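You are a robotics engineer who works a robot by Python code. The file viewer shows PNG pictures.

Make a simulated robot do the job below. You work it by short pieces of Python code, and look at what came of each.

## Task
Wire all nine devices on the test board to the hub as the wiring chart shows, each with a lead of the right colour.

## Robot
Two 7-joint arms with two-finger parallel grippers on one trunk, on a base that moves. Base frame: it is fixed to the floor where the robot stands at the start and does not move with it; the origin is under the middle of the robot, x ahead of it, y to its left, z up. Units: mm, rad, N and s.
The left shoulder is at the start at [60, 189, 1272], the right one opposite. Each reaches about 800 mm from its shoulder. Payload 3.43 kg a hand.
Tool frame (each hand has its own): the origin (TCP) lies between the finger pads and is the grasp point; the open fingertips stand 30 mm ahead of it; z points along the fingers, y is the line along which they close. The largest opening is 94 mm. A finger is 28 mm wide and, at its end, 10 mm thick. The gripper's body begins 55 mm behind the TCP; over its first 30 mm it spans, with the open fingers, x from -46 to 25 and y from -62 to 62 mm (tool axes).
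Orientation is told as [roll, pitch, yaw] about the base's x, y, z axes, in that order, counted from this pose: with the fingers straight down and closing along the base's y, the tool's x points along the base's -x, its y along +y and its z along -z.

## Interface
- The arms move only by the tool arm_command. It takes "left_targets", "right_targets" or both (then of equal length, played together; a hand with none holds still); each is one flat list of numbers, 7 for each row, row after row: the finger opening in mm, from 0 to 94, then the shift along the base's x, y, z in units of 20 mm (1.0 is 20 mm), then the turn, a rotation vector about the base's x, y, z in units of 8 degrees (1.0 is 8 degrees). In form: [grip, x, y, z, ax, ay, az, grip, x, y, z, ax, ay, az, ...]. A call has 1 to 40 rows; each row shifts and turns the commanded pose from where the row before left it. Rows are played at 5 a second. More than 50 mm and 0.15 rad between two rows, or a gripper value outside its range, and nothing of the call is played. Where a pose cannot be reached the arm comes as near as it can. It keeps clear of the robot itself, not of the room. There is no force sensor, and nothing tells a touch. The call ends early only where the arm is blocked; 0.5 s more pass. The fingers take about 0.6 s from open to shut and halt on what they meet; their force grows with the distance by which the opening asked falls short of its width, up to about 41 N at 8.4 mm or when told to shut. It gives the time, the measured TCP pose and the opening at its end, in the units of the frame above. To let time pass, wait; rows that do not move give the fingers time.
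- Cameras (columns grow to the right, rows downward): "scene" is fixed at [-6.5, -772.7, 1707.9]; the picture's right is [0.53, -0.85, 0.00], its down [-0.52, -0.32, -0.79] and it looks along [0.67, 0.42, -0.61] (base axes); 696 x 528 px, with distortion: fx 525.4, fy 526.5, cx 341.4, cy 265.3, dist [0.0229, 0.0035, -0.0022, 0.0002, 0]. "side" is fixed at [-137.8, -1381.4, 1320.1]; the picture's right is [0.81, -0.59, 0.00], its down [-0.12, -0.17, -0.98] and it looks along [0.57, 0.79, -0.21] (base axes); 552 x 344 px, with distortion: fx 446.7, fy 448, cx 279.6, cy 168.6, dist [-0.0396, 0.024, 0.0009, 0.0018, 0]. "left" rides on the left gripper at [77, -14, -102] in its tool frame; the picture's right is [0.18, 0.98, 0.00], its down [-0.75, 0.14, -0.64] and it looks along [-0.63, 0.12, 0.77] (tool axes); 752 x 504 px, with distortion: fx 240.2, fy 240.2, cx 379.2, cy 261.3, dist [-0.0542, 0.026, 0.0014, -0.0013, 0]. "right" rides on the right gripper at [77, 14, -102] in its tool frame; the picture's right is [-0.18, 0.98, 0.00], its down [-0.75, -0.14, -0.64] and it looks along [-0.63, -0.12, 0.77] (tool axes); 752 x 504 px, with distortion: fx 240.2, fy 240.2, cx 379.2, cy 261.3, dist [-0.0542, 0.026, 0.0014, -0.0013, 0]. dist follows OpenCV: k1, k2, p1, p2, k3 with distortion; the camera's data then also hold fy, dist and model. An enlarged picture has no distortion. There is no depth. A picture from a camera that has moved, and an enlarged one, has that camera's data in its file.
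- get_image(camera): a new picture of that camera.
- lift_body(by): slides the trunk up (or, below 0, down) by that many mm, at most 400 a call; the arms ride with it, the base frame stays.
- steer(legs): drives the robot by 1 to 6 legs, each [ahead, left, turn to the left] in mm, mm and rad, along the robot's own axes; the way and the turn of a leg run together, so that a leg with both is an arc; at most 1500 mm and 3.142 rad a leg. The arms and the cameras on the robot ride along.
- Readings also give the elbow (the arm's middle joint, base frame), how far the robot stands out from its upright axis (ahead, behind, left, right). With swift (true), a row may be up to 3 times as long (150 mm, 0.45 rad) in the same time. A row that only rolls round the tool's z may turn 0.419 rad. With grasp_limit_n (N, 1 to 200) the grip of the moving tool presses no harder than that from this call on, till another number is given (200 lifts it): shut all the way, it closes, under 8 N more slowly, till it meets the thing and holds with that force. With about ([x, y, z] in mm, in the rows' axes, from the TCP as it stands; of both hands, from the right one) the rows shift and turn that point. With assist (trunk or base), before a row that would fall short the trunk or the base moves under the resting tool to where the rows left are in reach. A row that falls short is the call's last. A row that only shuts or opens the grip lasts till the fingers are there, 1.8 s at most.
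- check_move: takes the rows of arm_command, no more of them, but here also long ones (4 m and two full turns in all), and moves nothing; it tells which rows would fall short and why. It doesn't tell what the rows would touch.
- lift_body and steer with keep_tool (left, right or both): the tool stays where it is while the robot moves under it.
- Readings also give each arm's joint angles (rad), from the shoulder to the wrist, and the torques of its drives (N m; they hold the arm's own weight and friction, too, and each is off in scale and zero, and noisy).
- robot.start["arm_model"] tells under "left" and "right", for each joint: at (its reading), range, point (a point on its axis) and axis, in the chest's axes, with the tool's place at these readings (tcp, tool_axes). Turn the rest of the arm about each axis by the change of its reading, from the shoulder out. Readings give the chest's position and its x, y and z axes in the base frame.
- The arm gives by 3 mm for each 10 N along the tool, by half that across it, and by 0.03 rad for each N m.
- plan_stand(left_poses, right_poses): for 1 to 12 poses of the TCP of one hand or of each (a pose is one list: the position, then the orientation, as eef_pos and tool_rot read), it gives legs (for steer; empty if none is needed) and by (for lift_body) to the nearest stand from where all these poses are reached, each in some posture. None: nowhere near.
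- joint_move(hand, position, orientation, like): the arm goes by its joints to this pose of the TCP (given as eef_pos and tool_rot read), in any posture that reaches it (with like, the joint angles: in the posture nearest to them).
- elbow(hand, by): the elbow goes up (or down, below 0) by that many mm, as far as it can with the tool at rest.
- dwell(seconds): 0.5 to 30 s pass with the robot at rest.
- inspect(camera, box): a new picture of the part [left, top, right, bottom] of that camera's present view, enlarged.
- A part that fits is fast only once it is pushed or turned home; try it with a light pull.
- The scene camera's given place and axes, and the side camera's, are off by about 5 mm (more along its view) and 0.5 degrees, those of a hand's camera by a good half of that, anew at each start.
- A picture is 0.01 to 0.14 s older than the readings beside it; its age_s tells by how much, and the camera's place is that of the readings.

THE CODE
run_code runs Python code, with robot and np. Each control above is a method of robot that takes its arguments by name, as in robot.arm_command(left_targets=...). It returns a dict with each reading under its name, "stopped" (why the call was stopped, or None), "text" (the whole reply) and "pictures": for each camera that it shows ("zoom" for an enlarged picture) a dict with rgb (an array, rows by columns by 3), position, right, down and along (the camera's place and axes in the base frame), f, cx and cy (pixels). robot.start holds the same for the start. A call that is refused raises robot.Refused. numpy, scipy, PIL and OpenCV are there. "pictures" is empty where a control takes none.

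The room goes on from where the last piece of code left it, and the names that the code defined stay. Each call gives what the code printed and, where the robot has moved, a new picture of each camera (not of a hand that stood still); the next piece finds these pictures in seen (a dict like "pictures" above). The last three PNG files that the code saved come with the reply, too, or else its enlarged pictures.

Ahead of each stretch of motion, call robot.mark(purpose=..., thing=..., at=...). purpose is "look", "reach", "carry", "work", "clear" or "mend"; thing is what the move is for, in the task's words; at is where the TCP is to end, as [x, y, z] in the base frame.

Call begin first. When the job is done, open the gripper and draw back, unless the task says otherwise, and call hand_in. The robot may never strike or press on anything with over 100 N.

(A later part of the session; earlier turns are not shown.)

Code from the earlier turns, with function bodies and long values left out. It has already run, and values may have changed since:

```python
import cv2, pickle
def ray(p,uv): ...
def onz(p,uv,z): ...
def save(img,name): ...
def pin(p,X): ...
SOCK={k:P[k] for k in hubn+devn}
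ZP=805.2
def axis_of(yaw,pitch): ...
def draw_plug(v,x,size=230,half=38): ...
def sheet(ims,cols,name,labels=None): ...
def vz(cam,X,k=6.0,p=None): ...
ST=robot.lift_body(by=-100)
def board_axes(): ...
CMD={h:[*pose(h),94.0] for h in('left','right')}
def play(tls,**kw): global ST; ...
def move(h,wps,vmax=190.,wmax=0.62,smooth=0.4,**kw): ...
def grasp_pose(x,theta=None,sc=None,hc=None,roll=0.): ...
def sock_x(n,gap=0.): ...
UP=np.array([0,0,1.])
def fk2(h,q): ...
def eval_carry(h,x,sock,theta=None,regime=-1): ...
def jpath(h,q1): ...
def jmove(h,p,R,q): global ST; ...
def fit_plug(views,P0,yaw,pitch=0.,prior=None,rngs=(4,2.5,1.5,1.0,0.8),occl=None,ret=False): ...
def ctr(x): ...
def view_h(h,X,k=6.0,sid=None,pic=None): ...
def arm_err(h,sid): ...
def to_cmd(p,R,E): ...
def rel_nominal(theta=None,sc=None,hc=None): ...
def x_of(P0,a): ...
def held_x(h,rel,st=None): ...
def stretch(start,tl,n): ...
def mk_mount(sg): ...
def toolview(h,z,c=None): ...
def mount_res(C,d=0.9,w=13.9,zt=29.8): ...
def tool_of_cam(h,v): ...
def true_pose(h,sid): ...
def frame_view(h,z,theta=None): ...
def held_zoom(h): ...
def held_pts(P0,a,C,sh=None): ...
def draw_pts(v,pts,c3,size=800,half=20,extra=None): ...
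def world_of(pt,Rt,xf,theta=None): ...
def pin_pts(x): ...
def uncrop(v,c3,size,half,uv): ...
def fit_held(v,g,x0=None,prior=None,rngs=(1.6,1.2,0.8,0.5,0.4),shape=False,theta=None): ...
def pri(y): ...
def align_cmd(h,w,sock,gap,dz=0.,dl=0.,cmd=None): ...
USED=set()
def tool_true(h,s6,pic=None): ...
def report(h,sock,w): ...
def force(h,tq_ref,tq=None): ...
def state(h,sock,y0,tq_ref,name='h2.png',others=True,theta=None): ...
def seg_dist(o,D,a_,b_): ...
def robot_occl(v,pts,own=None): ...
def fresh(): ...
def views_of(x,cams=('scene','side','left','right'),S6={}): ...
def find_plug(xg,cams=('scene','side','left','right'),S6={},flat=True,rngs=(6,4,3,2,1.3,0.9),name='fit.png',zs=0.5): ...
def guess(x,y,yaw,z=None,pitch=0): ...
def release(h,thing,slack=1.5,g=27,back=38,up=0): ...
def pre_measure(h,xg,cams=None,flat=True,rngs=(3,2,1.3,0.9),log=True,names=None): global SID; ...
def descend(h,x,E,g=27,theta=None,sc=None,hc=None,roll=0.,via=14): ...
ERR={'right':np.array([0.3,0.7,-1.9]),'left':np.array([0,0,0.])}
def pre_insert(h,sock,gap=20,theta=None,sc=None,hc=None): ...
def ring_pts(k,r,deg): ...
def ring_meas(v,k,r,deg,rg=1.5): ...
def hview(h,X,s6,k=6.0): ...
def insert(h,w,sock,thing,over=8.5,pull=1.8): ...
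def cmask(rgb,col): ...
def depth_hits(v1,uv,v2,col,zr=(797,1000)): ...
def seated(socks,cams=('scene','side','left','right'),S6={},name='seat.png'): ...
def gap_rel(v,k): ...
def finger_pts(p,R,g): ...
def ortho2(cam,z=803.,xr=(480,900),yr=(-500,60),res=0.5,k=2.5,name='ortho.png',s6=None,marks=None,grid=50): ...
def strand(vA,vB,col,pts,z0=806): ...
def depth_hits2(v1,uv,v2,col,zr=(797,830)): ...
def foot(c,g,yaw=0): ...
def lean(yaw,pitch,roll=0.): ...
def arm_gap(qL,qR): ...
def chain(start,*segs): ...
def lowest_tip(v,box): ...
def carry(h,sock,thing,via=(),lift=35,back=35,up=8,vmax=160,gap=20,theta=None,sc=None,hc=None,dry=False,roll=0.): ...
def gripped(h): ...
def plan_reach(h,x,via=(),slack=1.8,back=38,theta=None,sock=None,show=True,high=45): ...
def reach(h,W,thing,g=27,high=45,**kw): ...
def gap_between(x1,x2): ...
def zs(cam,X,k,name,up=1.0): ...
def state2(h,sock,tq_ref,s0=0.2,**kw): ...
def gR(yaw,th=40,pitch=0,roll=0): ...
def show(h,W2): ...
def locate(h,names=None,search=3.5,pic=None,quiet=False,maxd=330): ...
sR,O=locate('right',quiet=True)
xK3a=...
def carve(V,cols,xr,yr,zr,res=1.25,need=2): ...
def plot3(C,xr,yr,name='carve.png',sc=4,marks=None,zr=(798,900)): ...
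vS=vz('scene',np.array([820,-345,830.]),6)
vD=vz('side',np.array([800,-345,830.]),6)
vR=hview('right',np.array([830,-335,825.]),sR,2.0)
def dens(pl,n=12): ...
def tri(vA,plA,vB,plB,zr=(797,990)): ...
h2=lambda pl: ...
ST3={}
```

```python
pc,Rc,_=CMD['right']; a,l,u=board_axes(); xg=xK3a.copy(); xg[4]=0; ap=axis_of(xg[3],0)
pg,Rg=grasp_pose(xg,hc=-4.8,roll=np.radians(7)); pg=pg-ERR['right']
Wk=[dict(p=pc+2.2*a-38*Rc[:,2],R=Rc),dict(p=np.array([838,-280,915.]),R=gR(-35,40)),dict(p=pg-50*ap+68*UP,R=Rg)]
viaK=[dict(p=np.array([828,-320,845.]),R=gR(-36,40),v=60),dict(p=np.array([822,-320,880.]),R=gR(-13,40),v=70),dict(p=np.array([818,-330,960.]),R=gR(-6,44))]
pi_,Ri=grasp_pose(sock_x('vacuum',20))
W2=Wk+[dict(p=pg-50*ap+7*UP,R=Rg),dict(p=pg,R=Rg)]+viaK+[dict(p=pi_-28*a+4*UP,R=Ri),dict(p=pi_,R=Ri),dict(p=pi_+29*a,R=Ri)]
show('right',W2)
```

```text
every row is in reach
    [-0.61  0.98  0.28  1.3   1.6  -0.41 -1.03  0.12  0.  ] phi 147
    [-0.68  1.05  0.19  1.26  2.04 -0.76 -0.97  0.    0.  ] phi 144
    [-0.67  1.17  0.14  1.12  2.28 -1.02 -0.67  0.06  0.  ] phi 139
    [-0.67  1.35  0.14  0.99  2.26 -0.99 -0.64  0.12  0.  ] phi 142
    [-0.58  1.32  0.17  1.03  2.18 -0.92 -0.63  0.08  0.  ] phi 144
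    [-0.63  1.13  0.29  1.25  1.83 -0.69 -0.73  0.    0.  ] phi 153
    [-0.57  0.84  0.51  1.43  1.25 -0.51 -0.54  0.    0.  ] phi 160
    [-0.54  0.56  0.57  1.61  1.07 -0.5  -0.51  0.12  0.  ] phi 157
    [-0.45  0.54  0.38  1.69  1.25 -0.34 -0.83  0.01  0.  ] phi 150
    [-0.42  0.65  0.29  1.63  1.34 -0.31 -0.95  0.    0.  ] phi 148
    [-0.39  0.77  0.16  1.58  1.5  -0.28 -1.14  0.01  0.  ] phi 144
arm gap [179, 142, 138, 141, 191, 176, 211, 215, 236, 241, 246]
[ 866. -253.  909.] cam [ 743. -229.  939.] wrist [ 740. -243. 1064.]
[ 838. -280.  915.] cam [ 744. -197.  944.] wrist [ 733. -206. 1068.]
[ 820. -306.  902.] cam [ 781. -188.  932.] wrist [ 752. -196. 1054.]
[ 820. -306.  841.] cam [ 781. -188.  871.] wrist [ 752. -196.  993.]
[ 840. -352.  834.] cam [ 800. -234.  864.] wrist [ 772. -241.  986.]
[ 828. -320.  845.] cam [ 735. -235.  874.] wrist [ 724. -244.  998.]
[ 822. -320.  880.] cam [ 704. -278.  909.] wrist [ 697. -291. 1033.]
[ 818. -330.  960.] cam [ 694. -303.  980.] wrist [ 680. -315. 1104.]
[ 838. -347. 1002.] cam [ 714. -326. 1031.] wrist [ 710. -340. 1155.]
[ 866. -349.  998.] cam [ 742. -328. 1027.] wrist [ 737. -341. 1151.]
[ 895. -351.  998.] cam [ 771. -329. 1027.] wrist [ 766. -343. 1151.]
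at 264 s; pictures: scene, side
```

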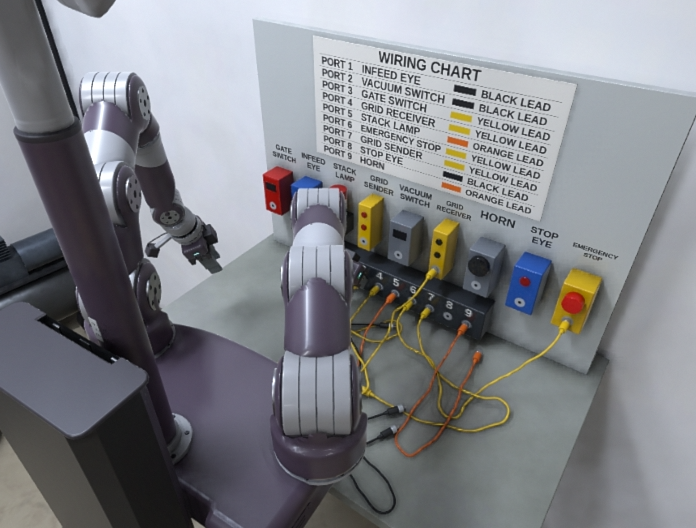

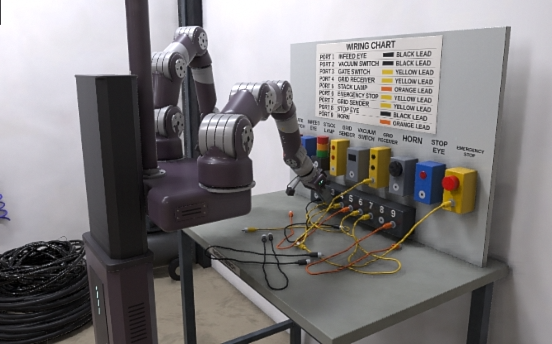

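```python
release('right','yellow lead in port 3',slack=2.2)
robot.mark(purpose='reach',thing='black lead',at=[float(v) for v in pg])
Wk[1]['g']=21
move('right',Wk[1:]); fresh()
x,E,s6=pre_measure('right',xK3a)
v=hview('right',np.array([840,-340,820.]),s6,3.0); save(v['rgb'],'r1.png')
vv=vz('side',SOCK['p3'],6); vv['cam']='side'
for k in('p3','p4','p5'):
    vv=vz('side',SOCK[k],6); vv['cam']='side'
    try: print(k,gap_rel(vv,k))
    except Exception as e: print(k,e)
```

```text
r t=265.1 rows=5 at [ 866.9 -254.1  910.1] err [ 0.8 -1.4  1.5] rot [0.19 0.01 0.26] grip 27.2 q [-0.61  0.96  0.28  1.32  1.59 -0.41 -1.03]
r t=267.5 rows=11 at [ 822.6 -305.9  903.6] err [2.2 0.3 1.6] rot [0.05 0.2  0.1 ] grip 21.1 q [-0.67  1.16  0.14  1.13  2.28 -1.02 -0.68]
right holes ['sender'] rings {'p3': (31, 0.14), 'p4': (30, 0.14), 'p5': (31, 0.08), 'sender': (32, 0.27)} off [0.01 0.1  0.06] holes only [0.07 0.19 0.03]
true-cmd [ 2.24 -0.29 -0.29] [-0.12  0.2   0.  ] read-cmd [2.19 0.25 1.64]
plug front [ 857.47 -382.02  805.82] centre [ 851.22 -367.29  805.61] yaw/pitch [-67.03   0.76] (146, 0.79) ['right', 'scene', 'side']
p3 (0.23, [-0.83, 0.44], 41, (38, 0.92), [0.5, 1.5])
p4 (0.19, [-0.56, 0.19], 44, (51, 1.0), [-0.3, 0.5])
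p5 (0.48, [-0.78, 0.29], 43, (51, 1.0), [-0.0, 1.0])
at 268 s; pictures: scene, right, side, fit.png, r1.png
```

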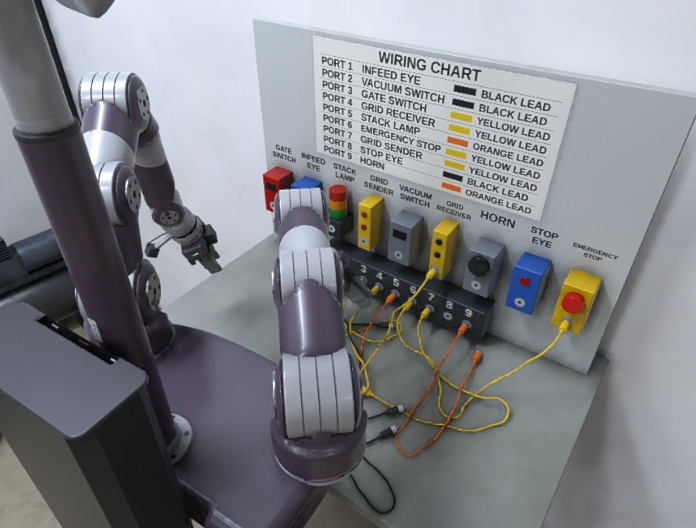

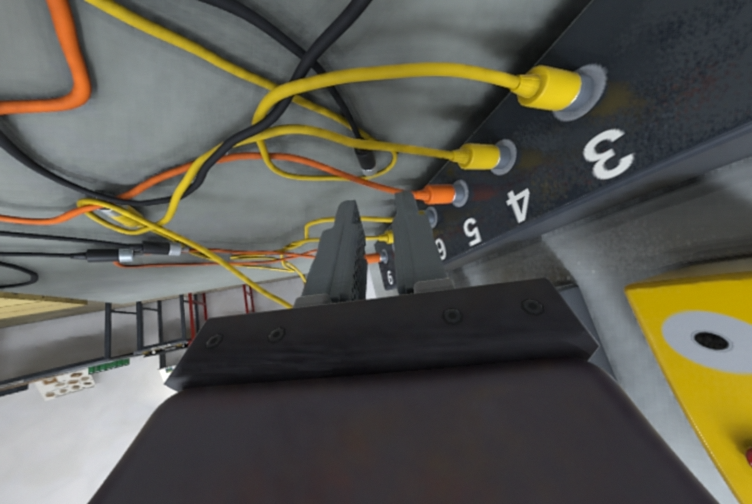

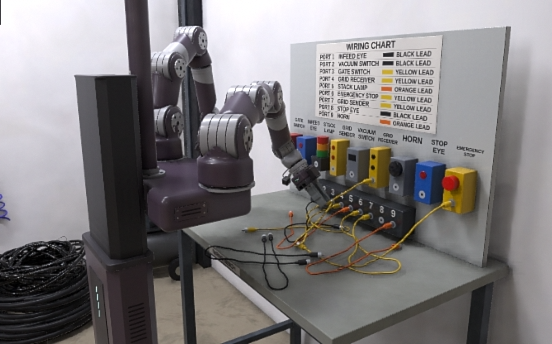

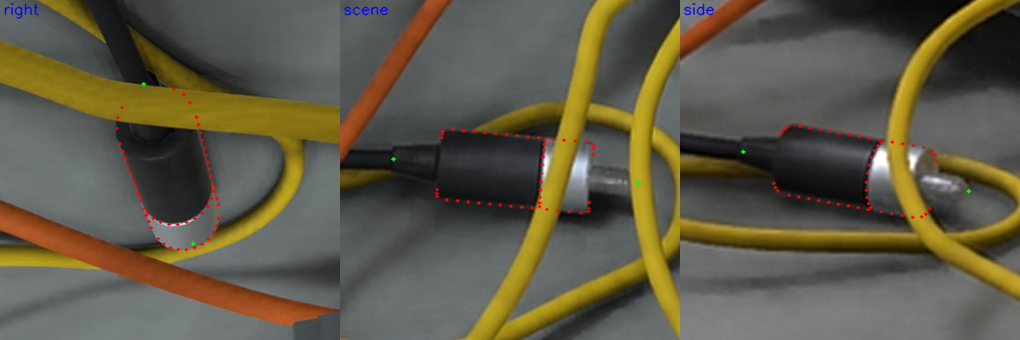

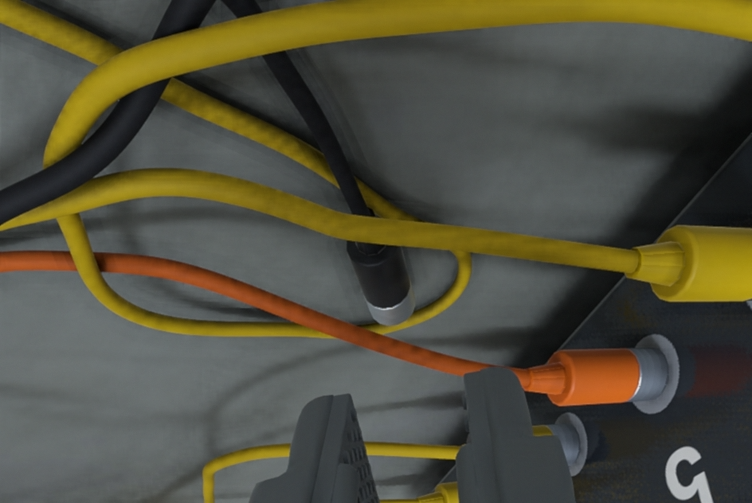

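```python
xg=x.copy(); xg[4]=0; xg[2]=805.7; ap=axis_of(xg[3],0)
pg,Rg=to_cmd(*grasp_pose(xg,hc=-4.8,roll=np.radians(7)),E)
move('right',[dict(p=pg-44*ap+38*UP,R=Rg,v=70),dict(p=pg-49*ap+6*UP,v=55),dict(p=pg-3*ap+5*UP,v=50),dict(p=pg,v=30)],smooth=0.25); fresh()
save(held_zoom('right')['rgb'],'held.png')
zs('side',(830,-340,830),6,'s1.png',1.8)
```

```text
r t=270.6 rows=13 at [ 840.5 -352.1  834.5] err [ 1.6 -0.4  1.5] rot [-0.03  0.09 -0.06] grip 21.1 q [-0.58  1.29  0.18  1.05  2.18 -0.92 -0.62]
at 273 s; pictures: scene, right, side, held.png, s1.png
```

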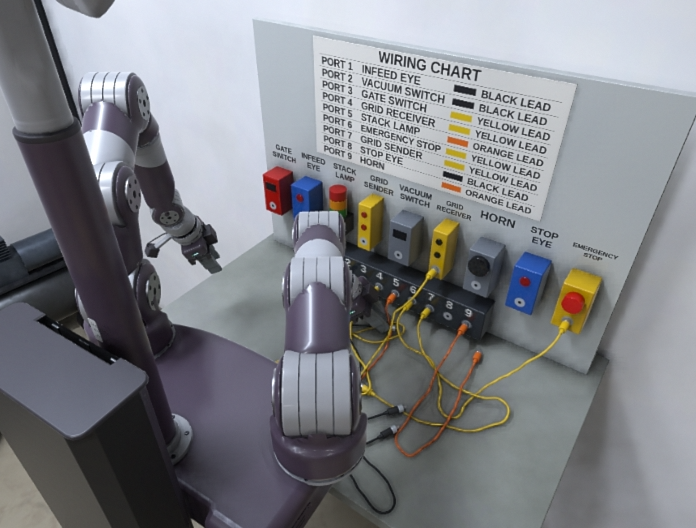

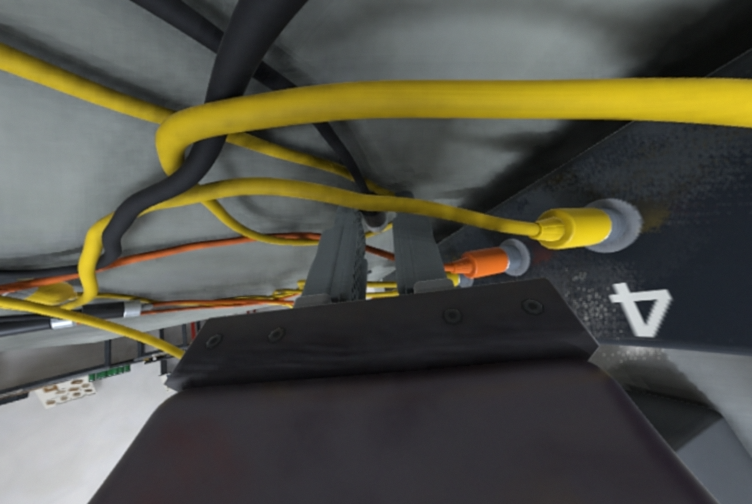

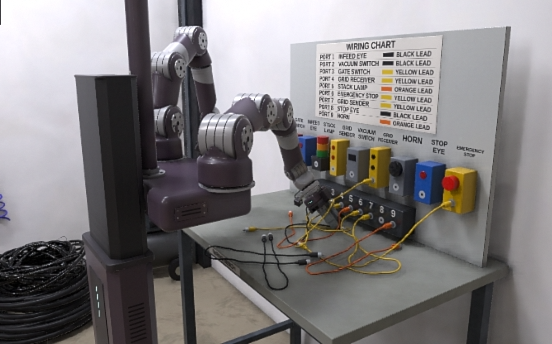

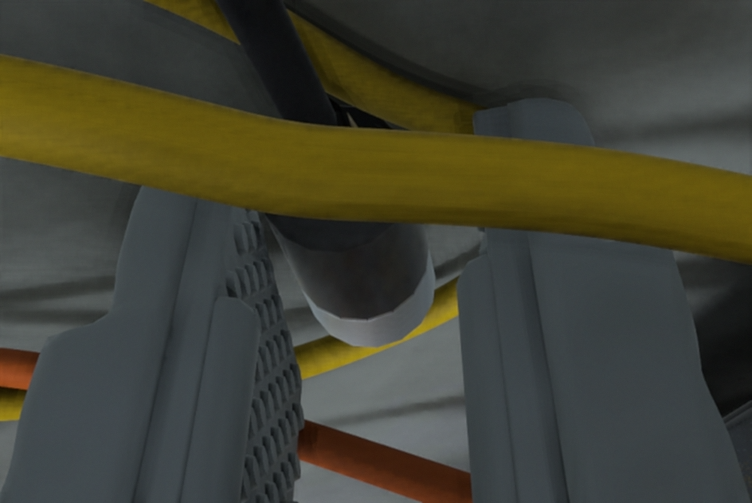

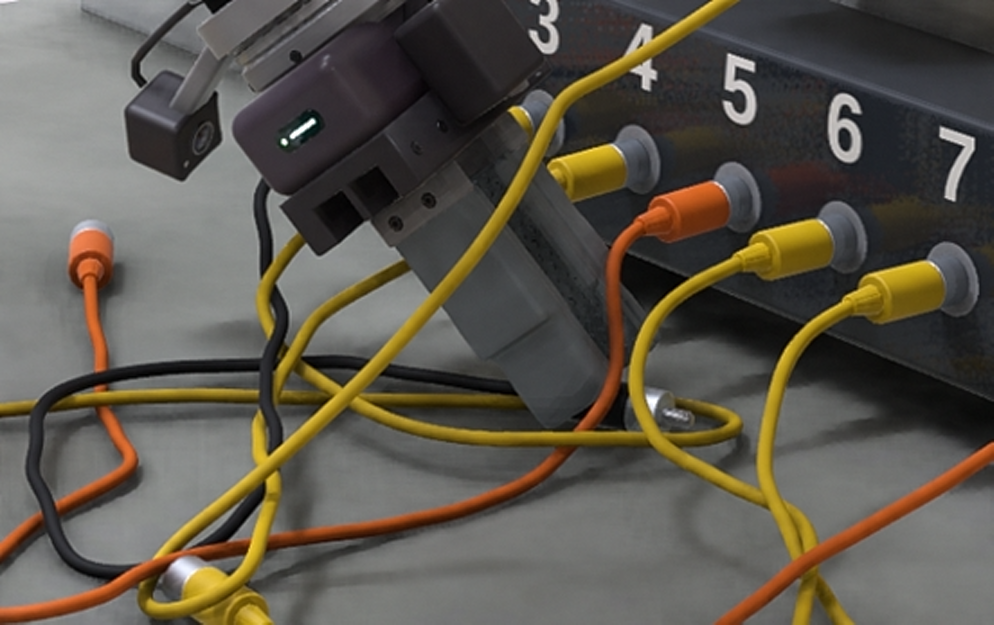

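```python
s6,O=locate('right'); pt,Rt=tool_true('right',s6); print('hand off',pt-grasp_pose(xg,hc=-4.8,roll=np.radians(7))[0])
v1=vz('side',ctr(xg)); v1['cam']='side'; v2=hview('right',ctr(xg),s6,6.0); v2['cam']='right'; v3=vz('scene',ctr(xg))
sheet([draw_plug(v,xg,500,34) for v in(v1,v2,v3)],3,'f1.png')
```

```text
right holes [] rings {'p4': (29, 0.12), 'p5': (11, 0.21)} off [-0.37 -0.88  0.16] holes only [0. 0. 0.]
hand off [-0.94 -0.66  0.65]
at 274 s; pictures: f1.png
```

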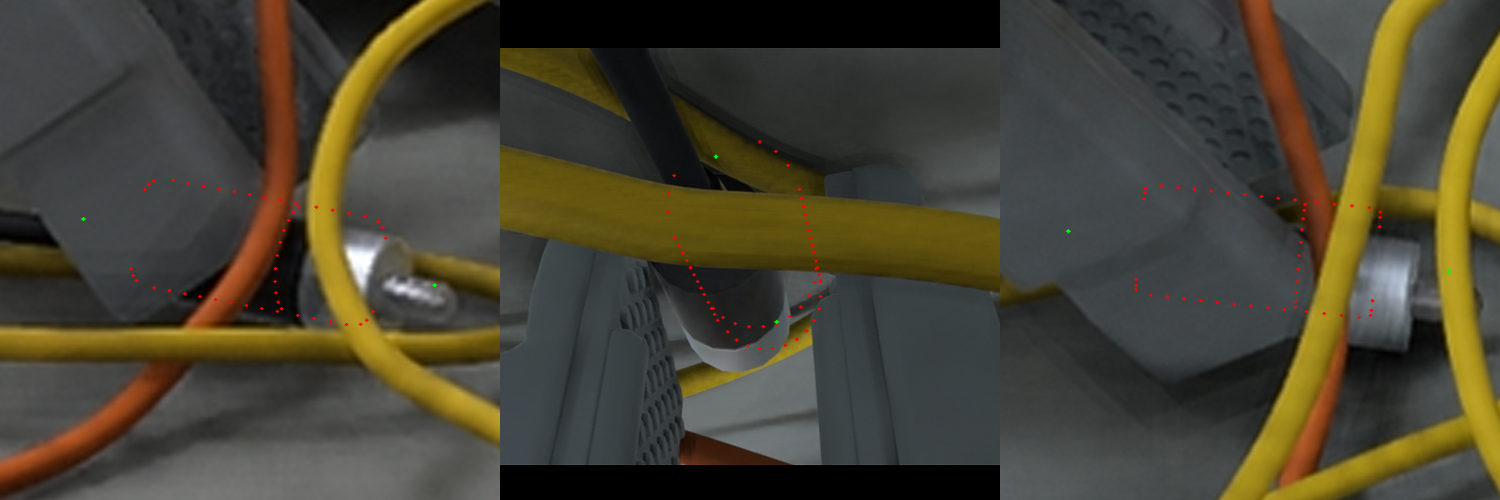

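```python
lp=np.array([-ap[1],ap[0],0]); best=None
for ds in(4,5.5,7):
  for dl in(-2.5,-4):
    x2=xg.copy(); x2[:3]+=ds*ap+dl*lp
    y_,q_=fit_plug([v1,v2,v3],x2[:3],x2[3],0,prior=lambda y:np.array([(ctr(y)[2]-ZP)/0.3,y[4]/0.01,(y[3]-xg[3])/0.05]),rngs=(1.5,1.0,0.7),ret=True)
    print(ds,dl,'->',np.round([(y_[:3]-xg[:3])@ap,(y_[:3]-xg[:3])@lp,np.degrees(y_[3]-xg[3])],1),q_)
    if best is None or q_[1]>best[0]: best=(q_[1],y_)
x2=best[1]
sheet([draw_plug(v,x2,500,34) for v in(v1,v2,v3)],3,'f1.png')
```

```text
4 -2.5 -> [ 5.6 -5.2 -2.8] (124, 0.75)
4 -4 -> [ 5.9 -5.2 -2. ] (131, 0.82)
5.5 -2.5 -> [ 6.  -5.2 -2.8] (131, 0.83)
5.5 -4 -> [ 6.  -5.2 -2. ] (133, 0.79)
7 -2.5 -> [ 7.8 -4.4 -1.5] (128, 0.7)
7 -4 -> [ 7.8 -5.3 -2.5] (131, 0.78)
at 274 s; pictures: f1.png
```

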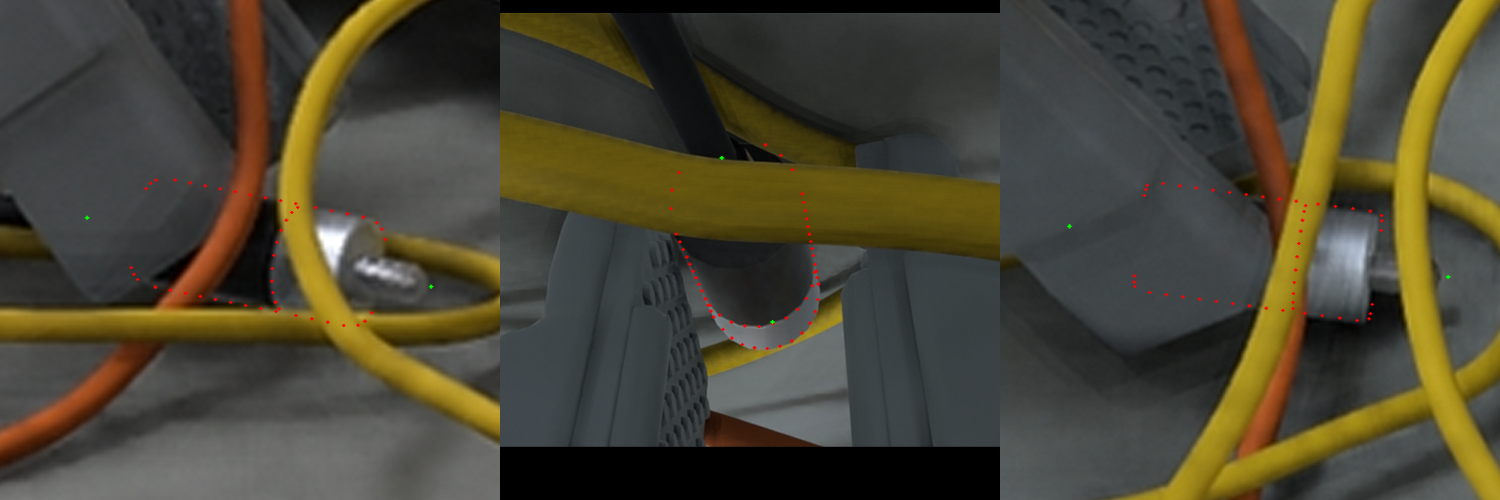

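```python
p0,R_,_=CMD['right']; p1=p0+5.6*ap-2.6*lp-0.4*UP
robot.mark(purpose='reach',thing='black lead',at=[float(v) for v in p1])
play({'right':[(p0-1.5*lp+2.5*UP,R_,21.),(p1+2.5*UP,R_,21.),(p1,R_,21.),(p1,R_,21.),(p1,R_,0.)]}); fresh()
print(gripped('right'))
s6,O=locate('right'); pt,Rt=tool_true('right',s6)
w_=world_of(pt,Rt,np.array([0.2,0,-1.2,0,0]),None); print(w_[:3],np.degrees(w_[3:]))
v1=vz('side',ctr(w_)); v2=hview('right',ctr(w_),s6,6.0); v3=vz('scene',ctr(w_))
sheet([draw_plug(v,w_,500,34) for v in(v1,v2,v3)],3,'f1.png')
```

```text
r t=275.8 rows=5 at [ 839.6 -357.8  834.4] err [0.9 0.  1.8] rot [-0.23 -0.02  0.14] grip 13.3 q [-0.57  1.28  0.19  1.07  2.16 -0.91 -0.61]
True
right holes [] rings {'p4': (29, 0.12), 'p5': (16, 0.09)} off [-0.16 -0.94  0.43] holes only [0. 0. 0.]
[ 857.15 -388.77  806.98] [-67.04   0.41]
at 276 s; pictures: scene, right, side, f1.png
```

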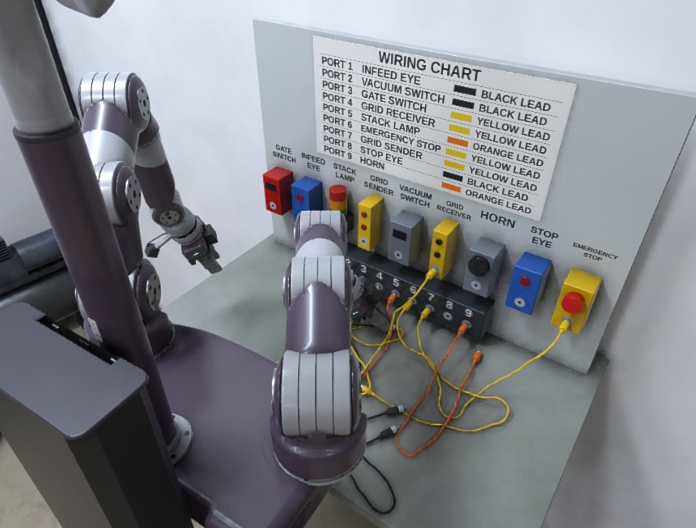

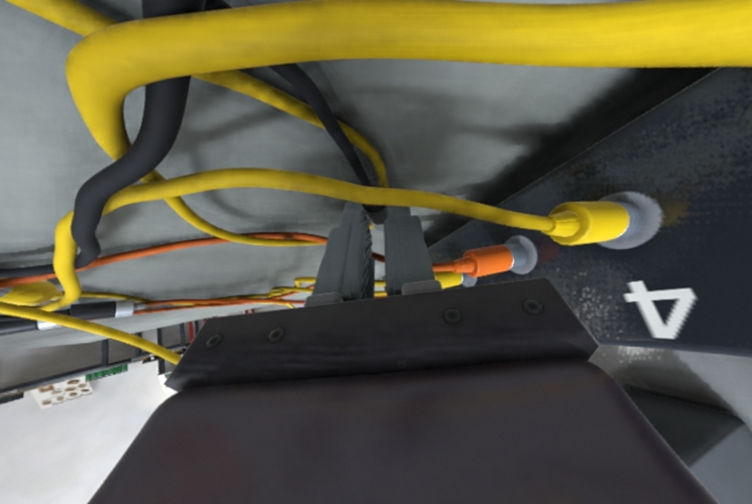

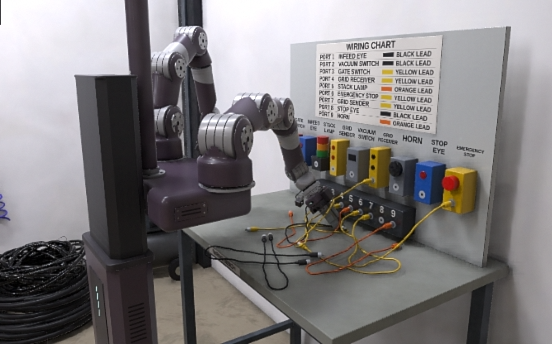

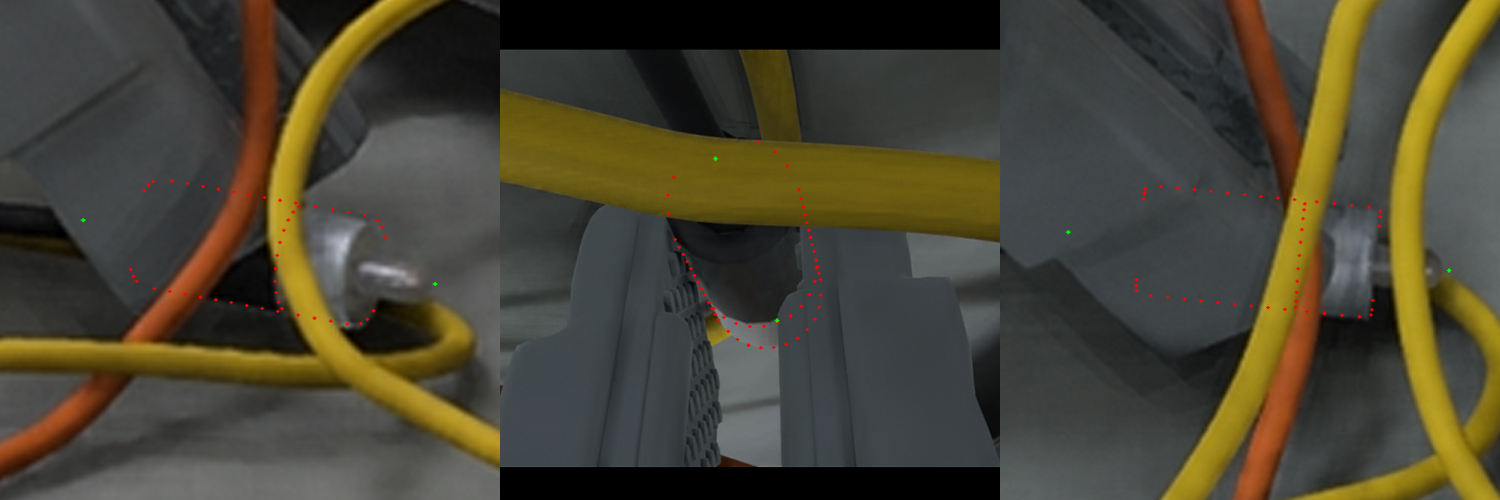

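```python
p0,R_,_=CMD['right']
robot.mark(purpose='carry',thing='black lead to the vacuum switch',at=[float(v) for v in grasp_pose(sock_x('vacuum',0))[0]])
move('right',[dict(p=p0-8*ap+8*UP,R=R_,v=45)]+[dict(p=np.array([826,-322,846.]),R=gR(-38,40,0,4),v=60),dict(p=np.array([821,-321,880.]),R=gR(-14,40),v=70),dict(p=np.array([819,-326,915.]),R=gR(-10,42),v=90)],smooth=0.3); fresh()
zs('side',(790,-340,840),5,'s1.png',1.8)
```

```text
r t=278.8 rows=13 at [ 820.3 -327.2  916.3] err [ 1.3 -1.2  1.3] rot [ 0.12  0.21 -0.24] grip 13.3 q [-0.56  0.7   0.53  1.54  1.17 -0.51 -0.52]
at 279 s; pictures: scene, right, side, s1.png
```

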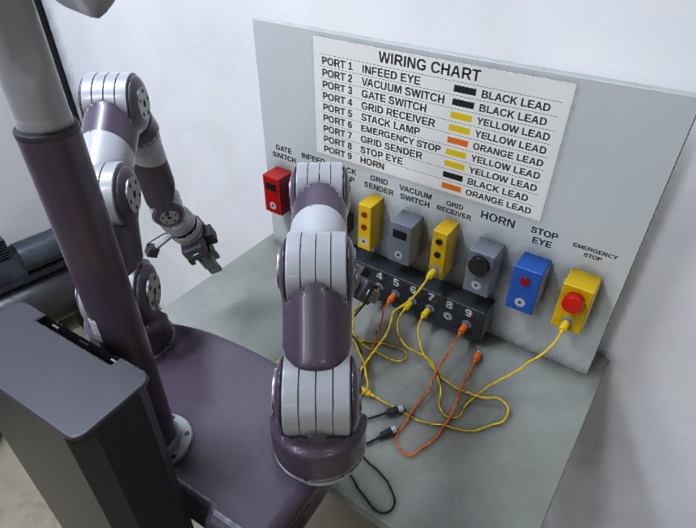

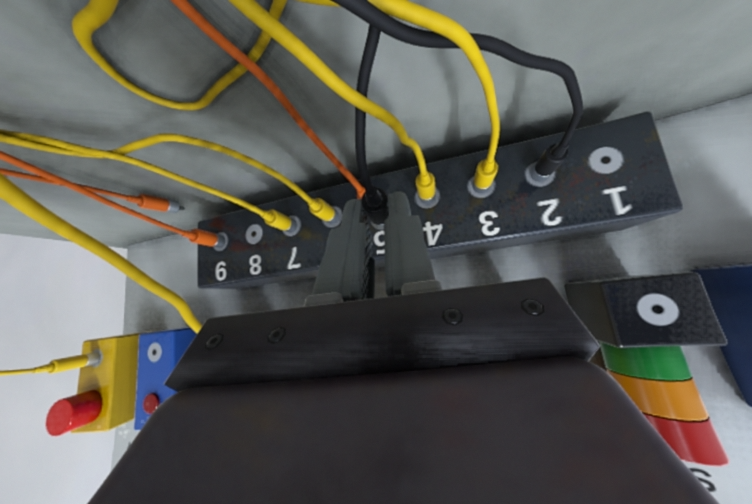

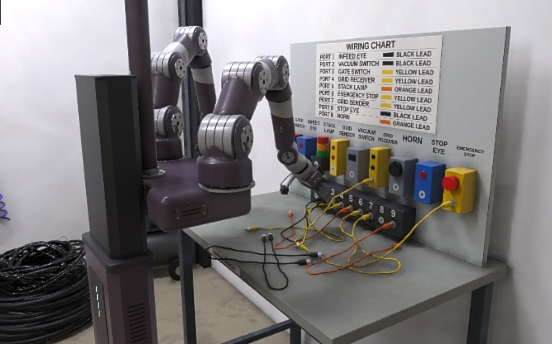

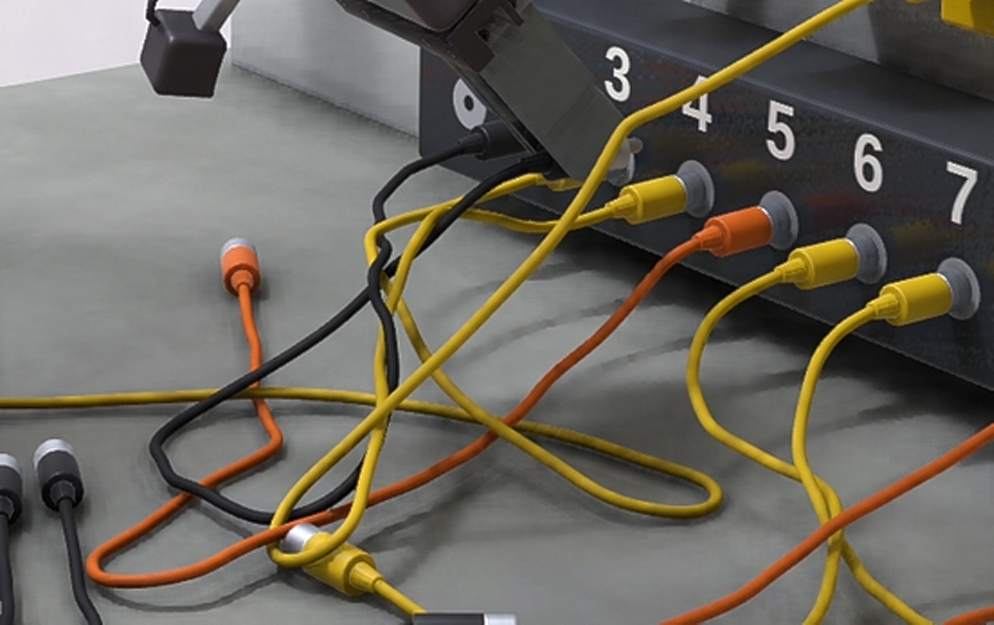

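```python
carry('right','vacuum','black lead to the vacuum switch',lift=20,back=26,up=3,hc=-5.0,via=[dict(p=np.array([820,-338,980.]),R=gR(-6,42))],vmax=120)
tq0=np.array(ST['right_joint torques'])
w,y=state2('right','vacuum',tq0,s0=-0.6,others=True)
zs('side',(770,-340,870),4,'s1.png',1.8)
```

```text
every row is in reach
r t=281.0 rows=8 at [ 865.4 -348.4 1002.5] err [0.4 0.8 1.9] rot [-0.05 -0.1  -0.13] grip 13.3 q [-0.42  0.64  0.26  1.67  1.38 -0.31 -0.98]
inliers 59
right holes ['p1', 'p8', 'stack', 'sender', 'horn', 'stopeye'] rings {'p1': (45, 0.21), 'p2': (32, 0.17), 'p3': (31, 0.19), 'p4': (31, 0.17), 'p5': (32, 0.18), 'p6': (32, 0.15), 'p7': (31, 0.13), 'p8': (45, 0.18), 'p9': (31, 0.13), 'stack': (45, 0.09), 'sender': (45, 0.24), 'receiver': (31, 0.16), 'horn': (45, 0.04)} off [ 1.75 -0.36  0.07] holes only [ 1.93 -0.41 -0.11]
true-cmd a,l,u [0.28 0.65 0.41] [ 0.02  0.06 -0.17] F [0. 0. 0.] [-0.4, -10.22, -9.67, -4.42, -0.14, -0.46, -0.04]
in hand [-0.21 -0.13 -1.42] [-0.15 -0.56] [(12, 12), (10, 10), (16, 15), (15, 12), (11, 11)]
collar gap 20.75  pin lat 0.23 up 1.47  yaw -0.3 pitch -0.6
at 282 s; pictures: scene, right, side, h2.png, s1.png
```

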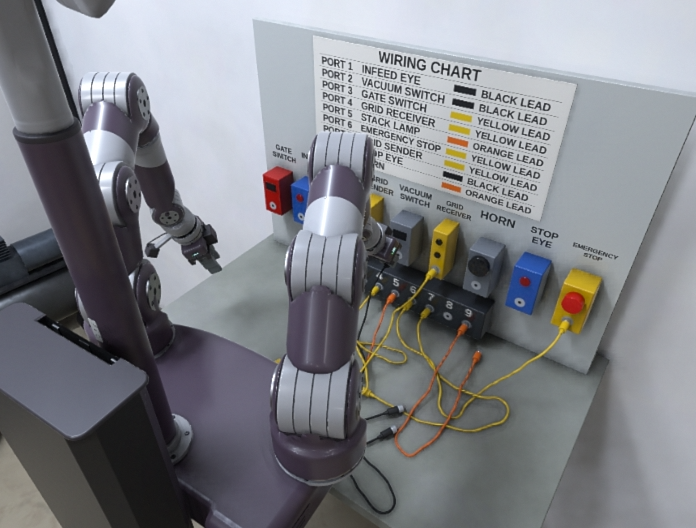

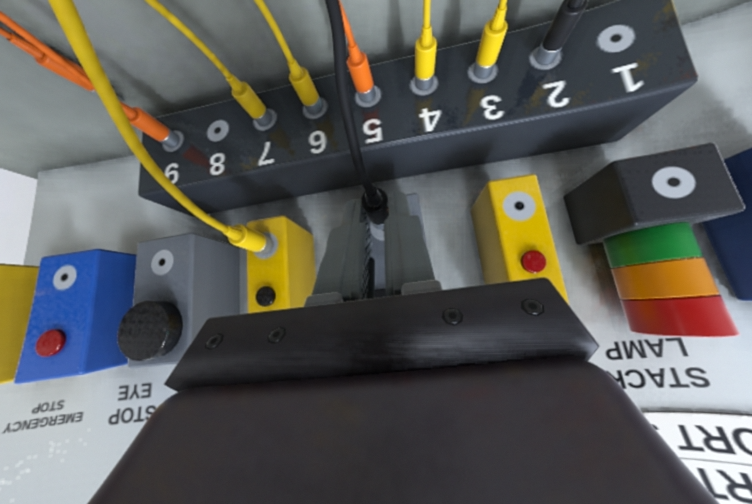

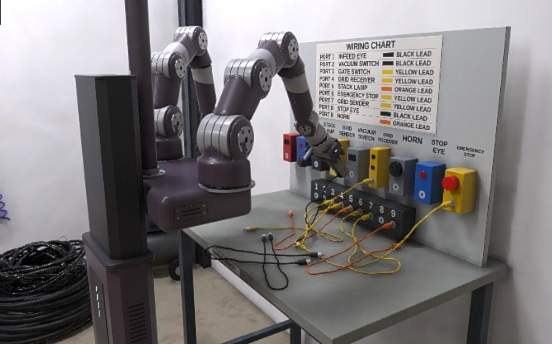

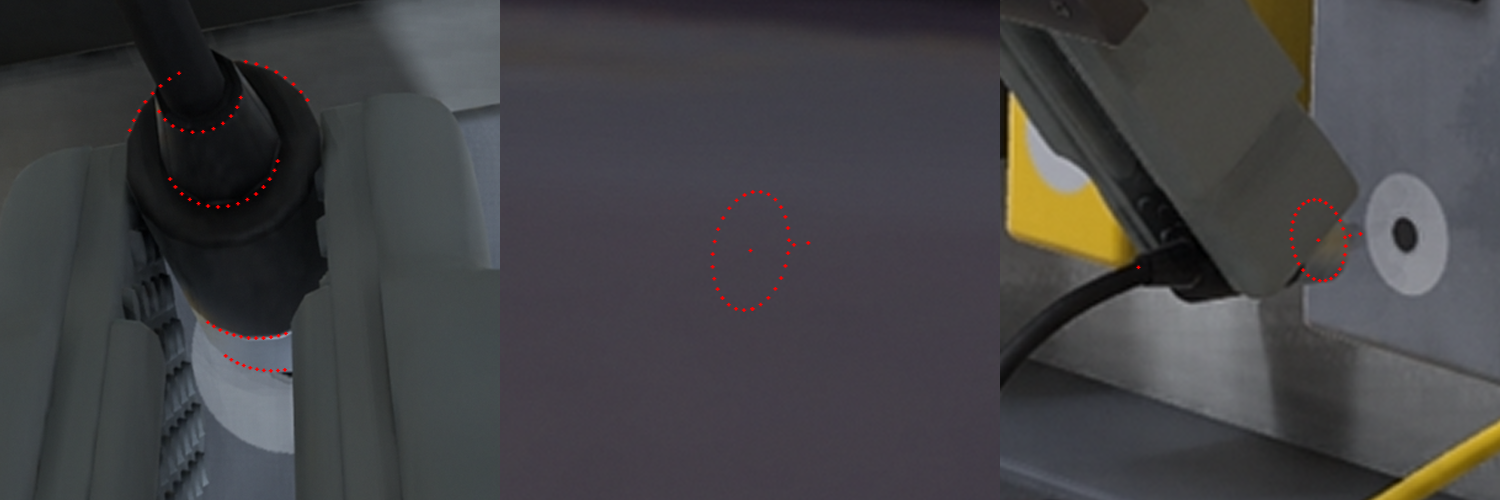

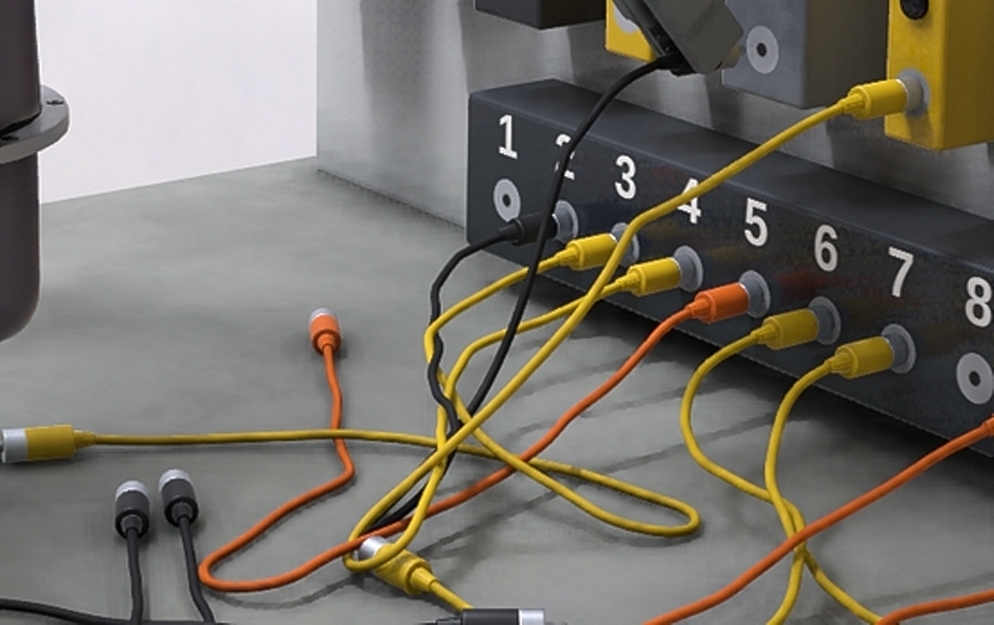

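```python
insert('right',w,'vacuum','black lead into the vacuum switch',over=9.5,pull=2.0)
w2,y3=state('right','vacuum',y,tq0,others=False)
USED.add('vacuum')
ortho2('side',xr=(380,930),yr=(-760,-100),res=0.6,k=5,name='oS.png')
zs('scene',(720,-560,810),3.5,'s3.png',1.5)
```

```text
r t=284.1 rows=11 at [ 884.7 -349.7  999.7] err [1.3 1.1 1.1] rot [0.09 0.05 0.12] grip 13.3 q [-0.4   0.69  0.22  1.62  1.39 -0.29 -1.03]
right holes ['p8', 'stack', 'sender', 'horn', 'stopeye'] rings {'p2': (32, 0.12), 'p3': (31, 0.14), 'p4': (32, 0.17), 'p5': (32, 0.13), 'p6': (31, 0.15), 'p7': (31, 0.11), 'p8': (45, 0.16), 'p9': (31, 0.14), 'stack': (45, 0.1), 'sender': (45, 0.22), 'receiver': (31, 0.17), 'horn': (45, 0.05)} off [-0.11 -0.2   0.74] holes only [ 0.11 -0.02  0.5 ]
true-cmd a,l,u [1.69 0.38 0.29] [0.14 0.02 0.14] F [ 1.3 -0.7 -0.8] [0.2, -9.85, -9.74, -4.6, -0.1, -0.65, -0.07]
in hand [ 0.14 -0.16 -1.29] [-0.14 -0.03] [(12, 12), (10, 10), (16, 15), (15, 13), (11, 11)]
collar gap 0.22  pin lat -0.01 up 0.11  yaw 0.3 pitch 0.6
at 284 s; pictures: scene, right, side, h2.png, oS.png, s3.png
```

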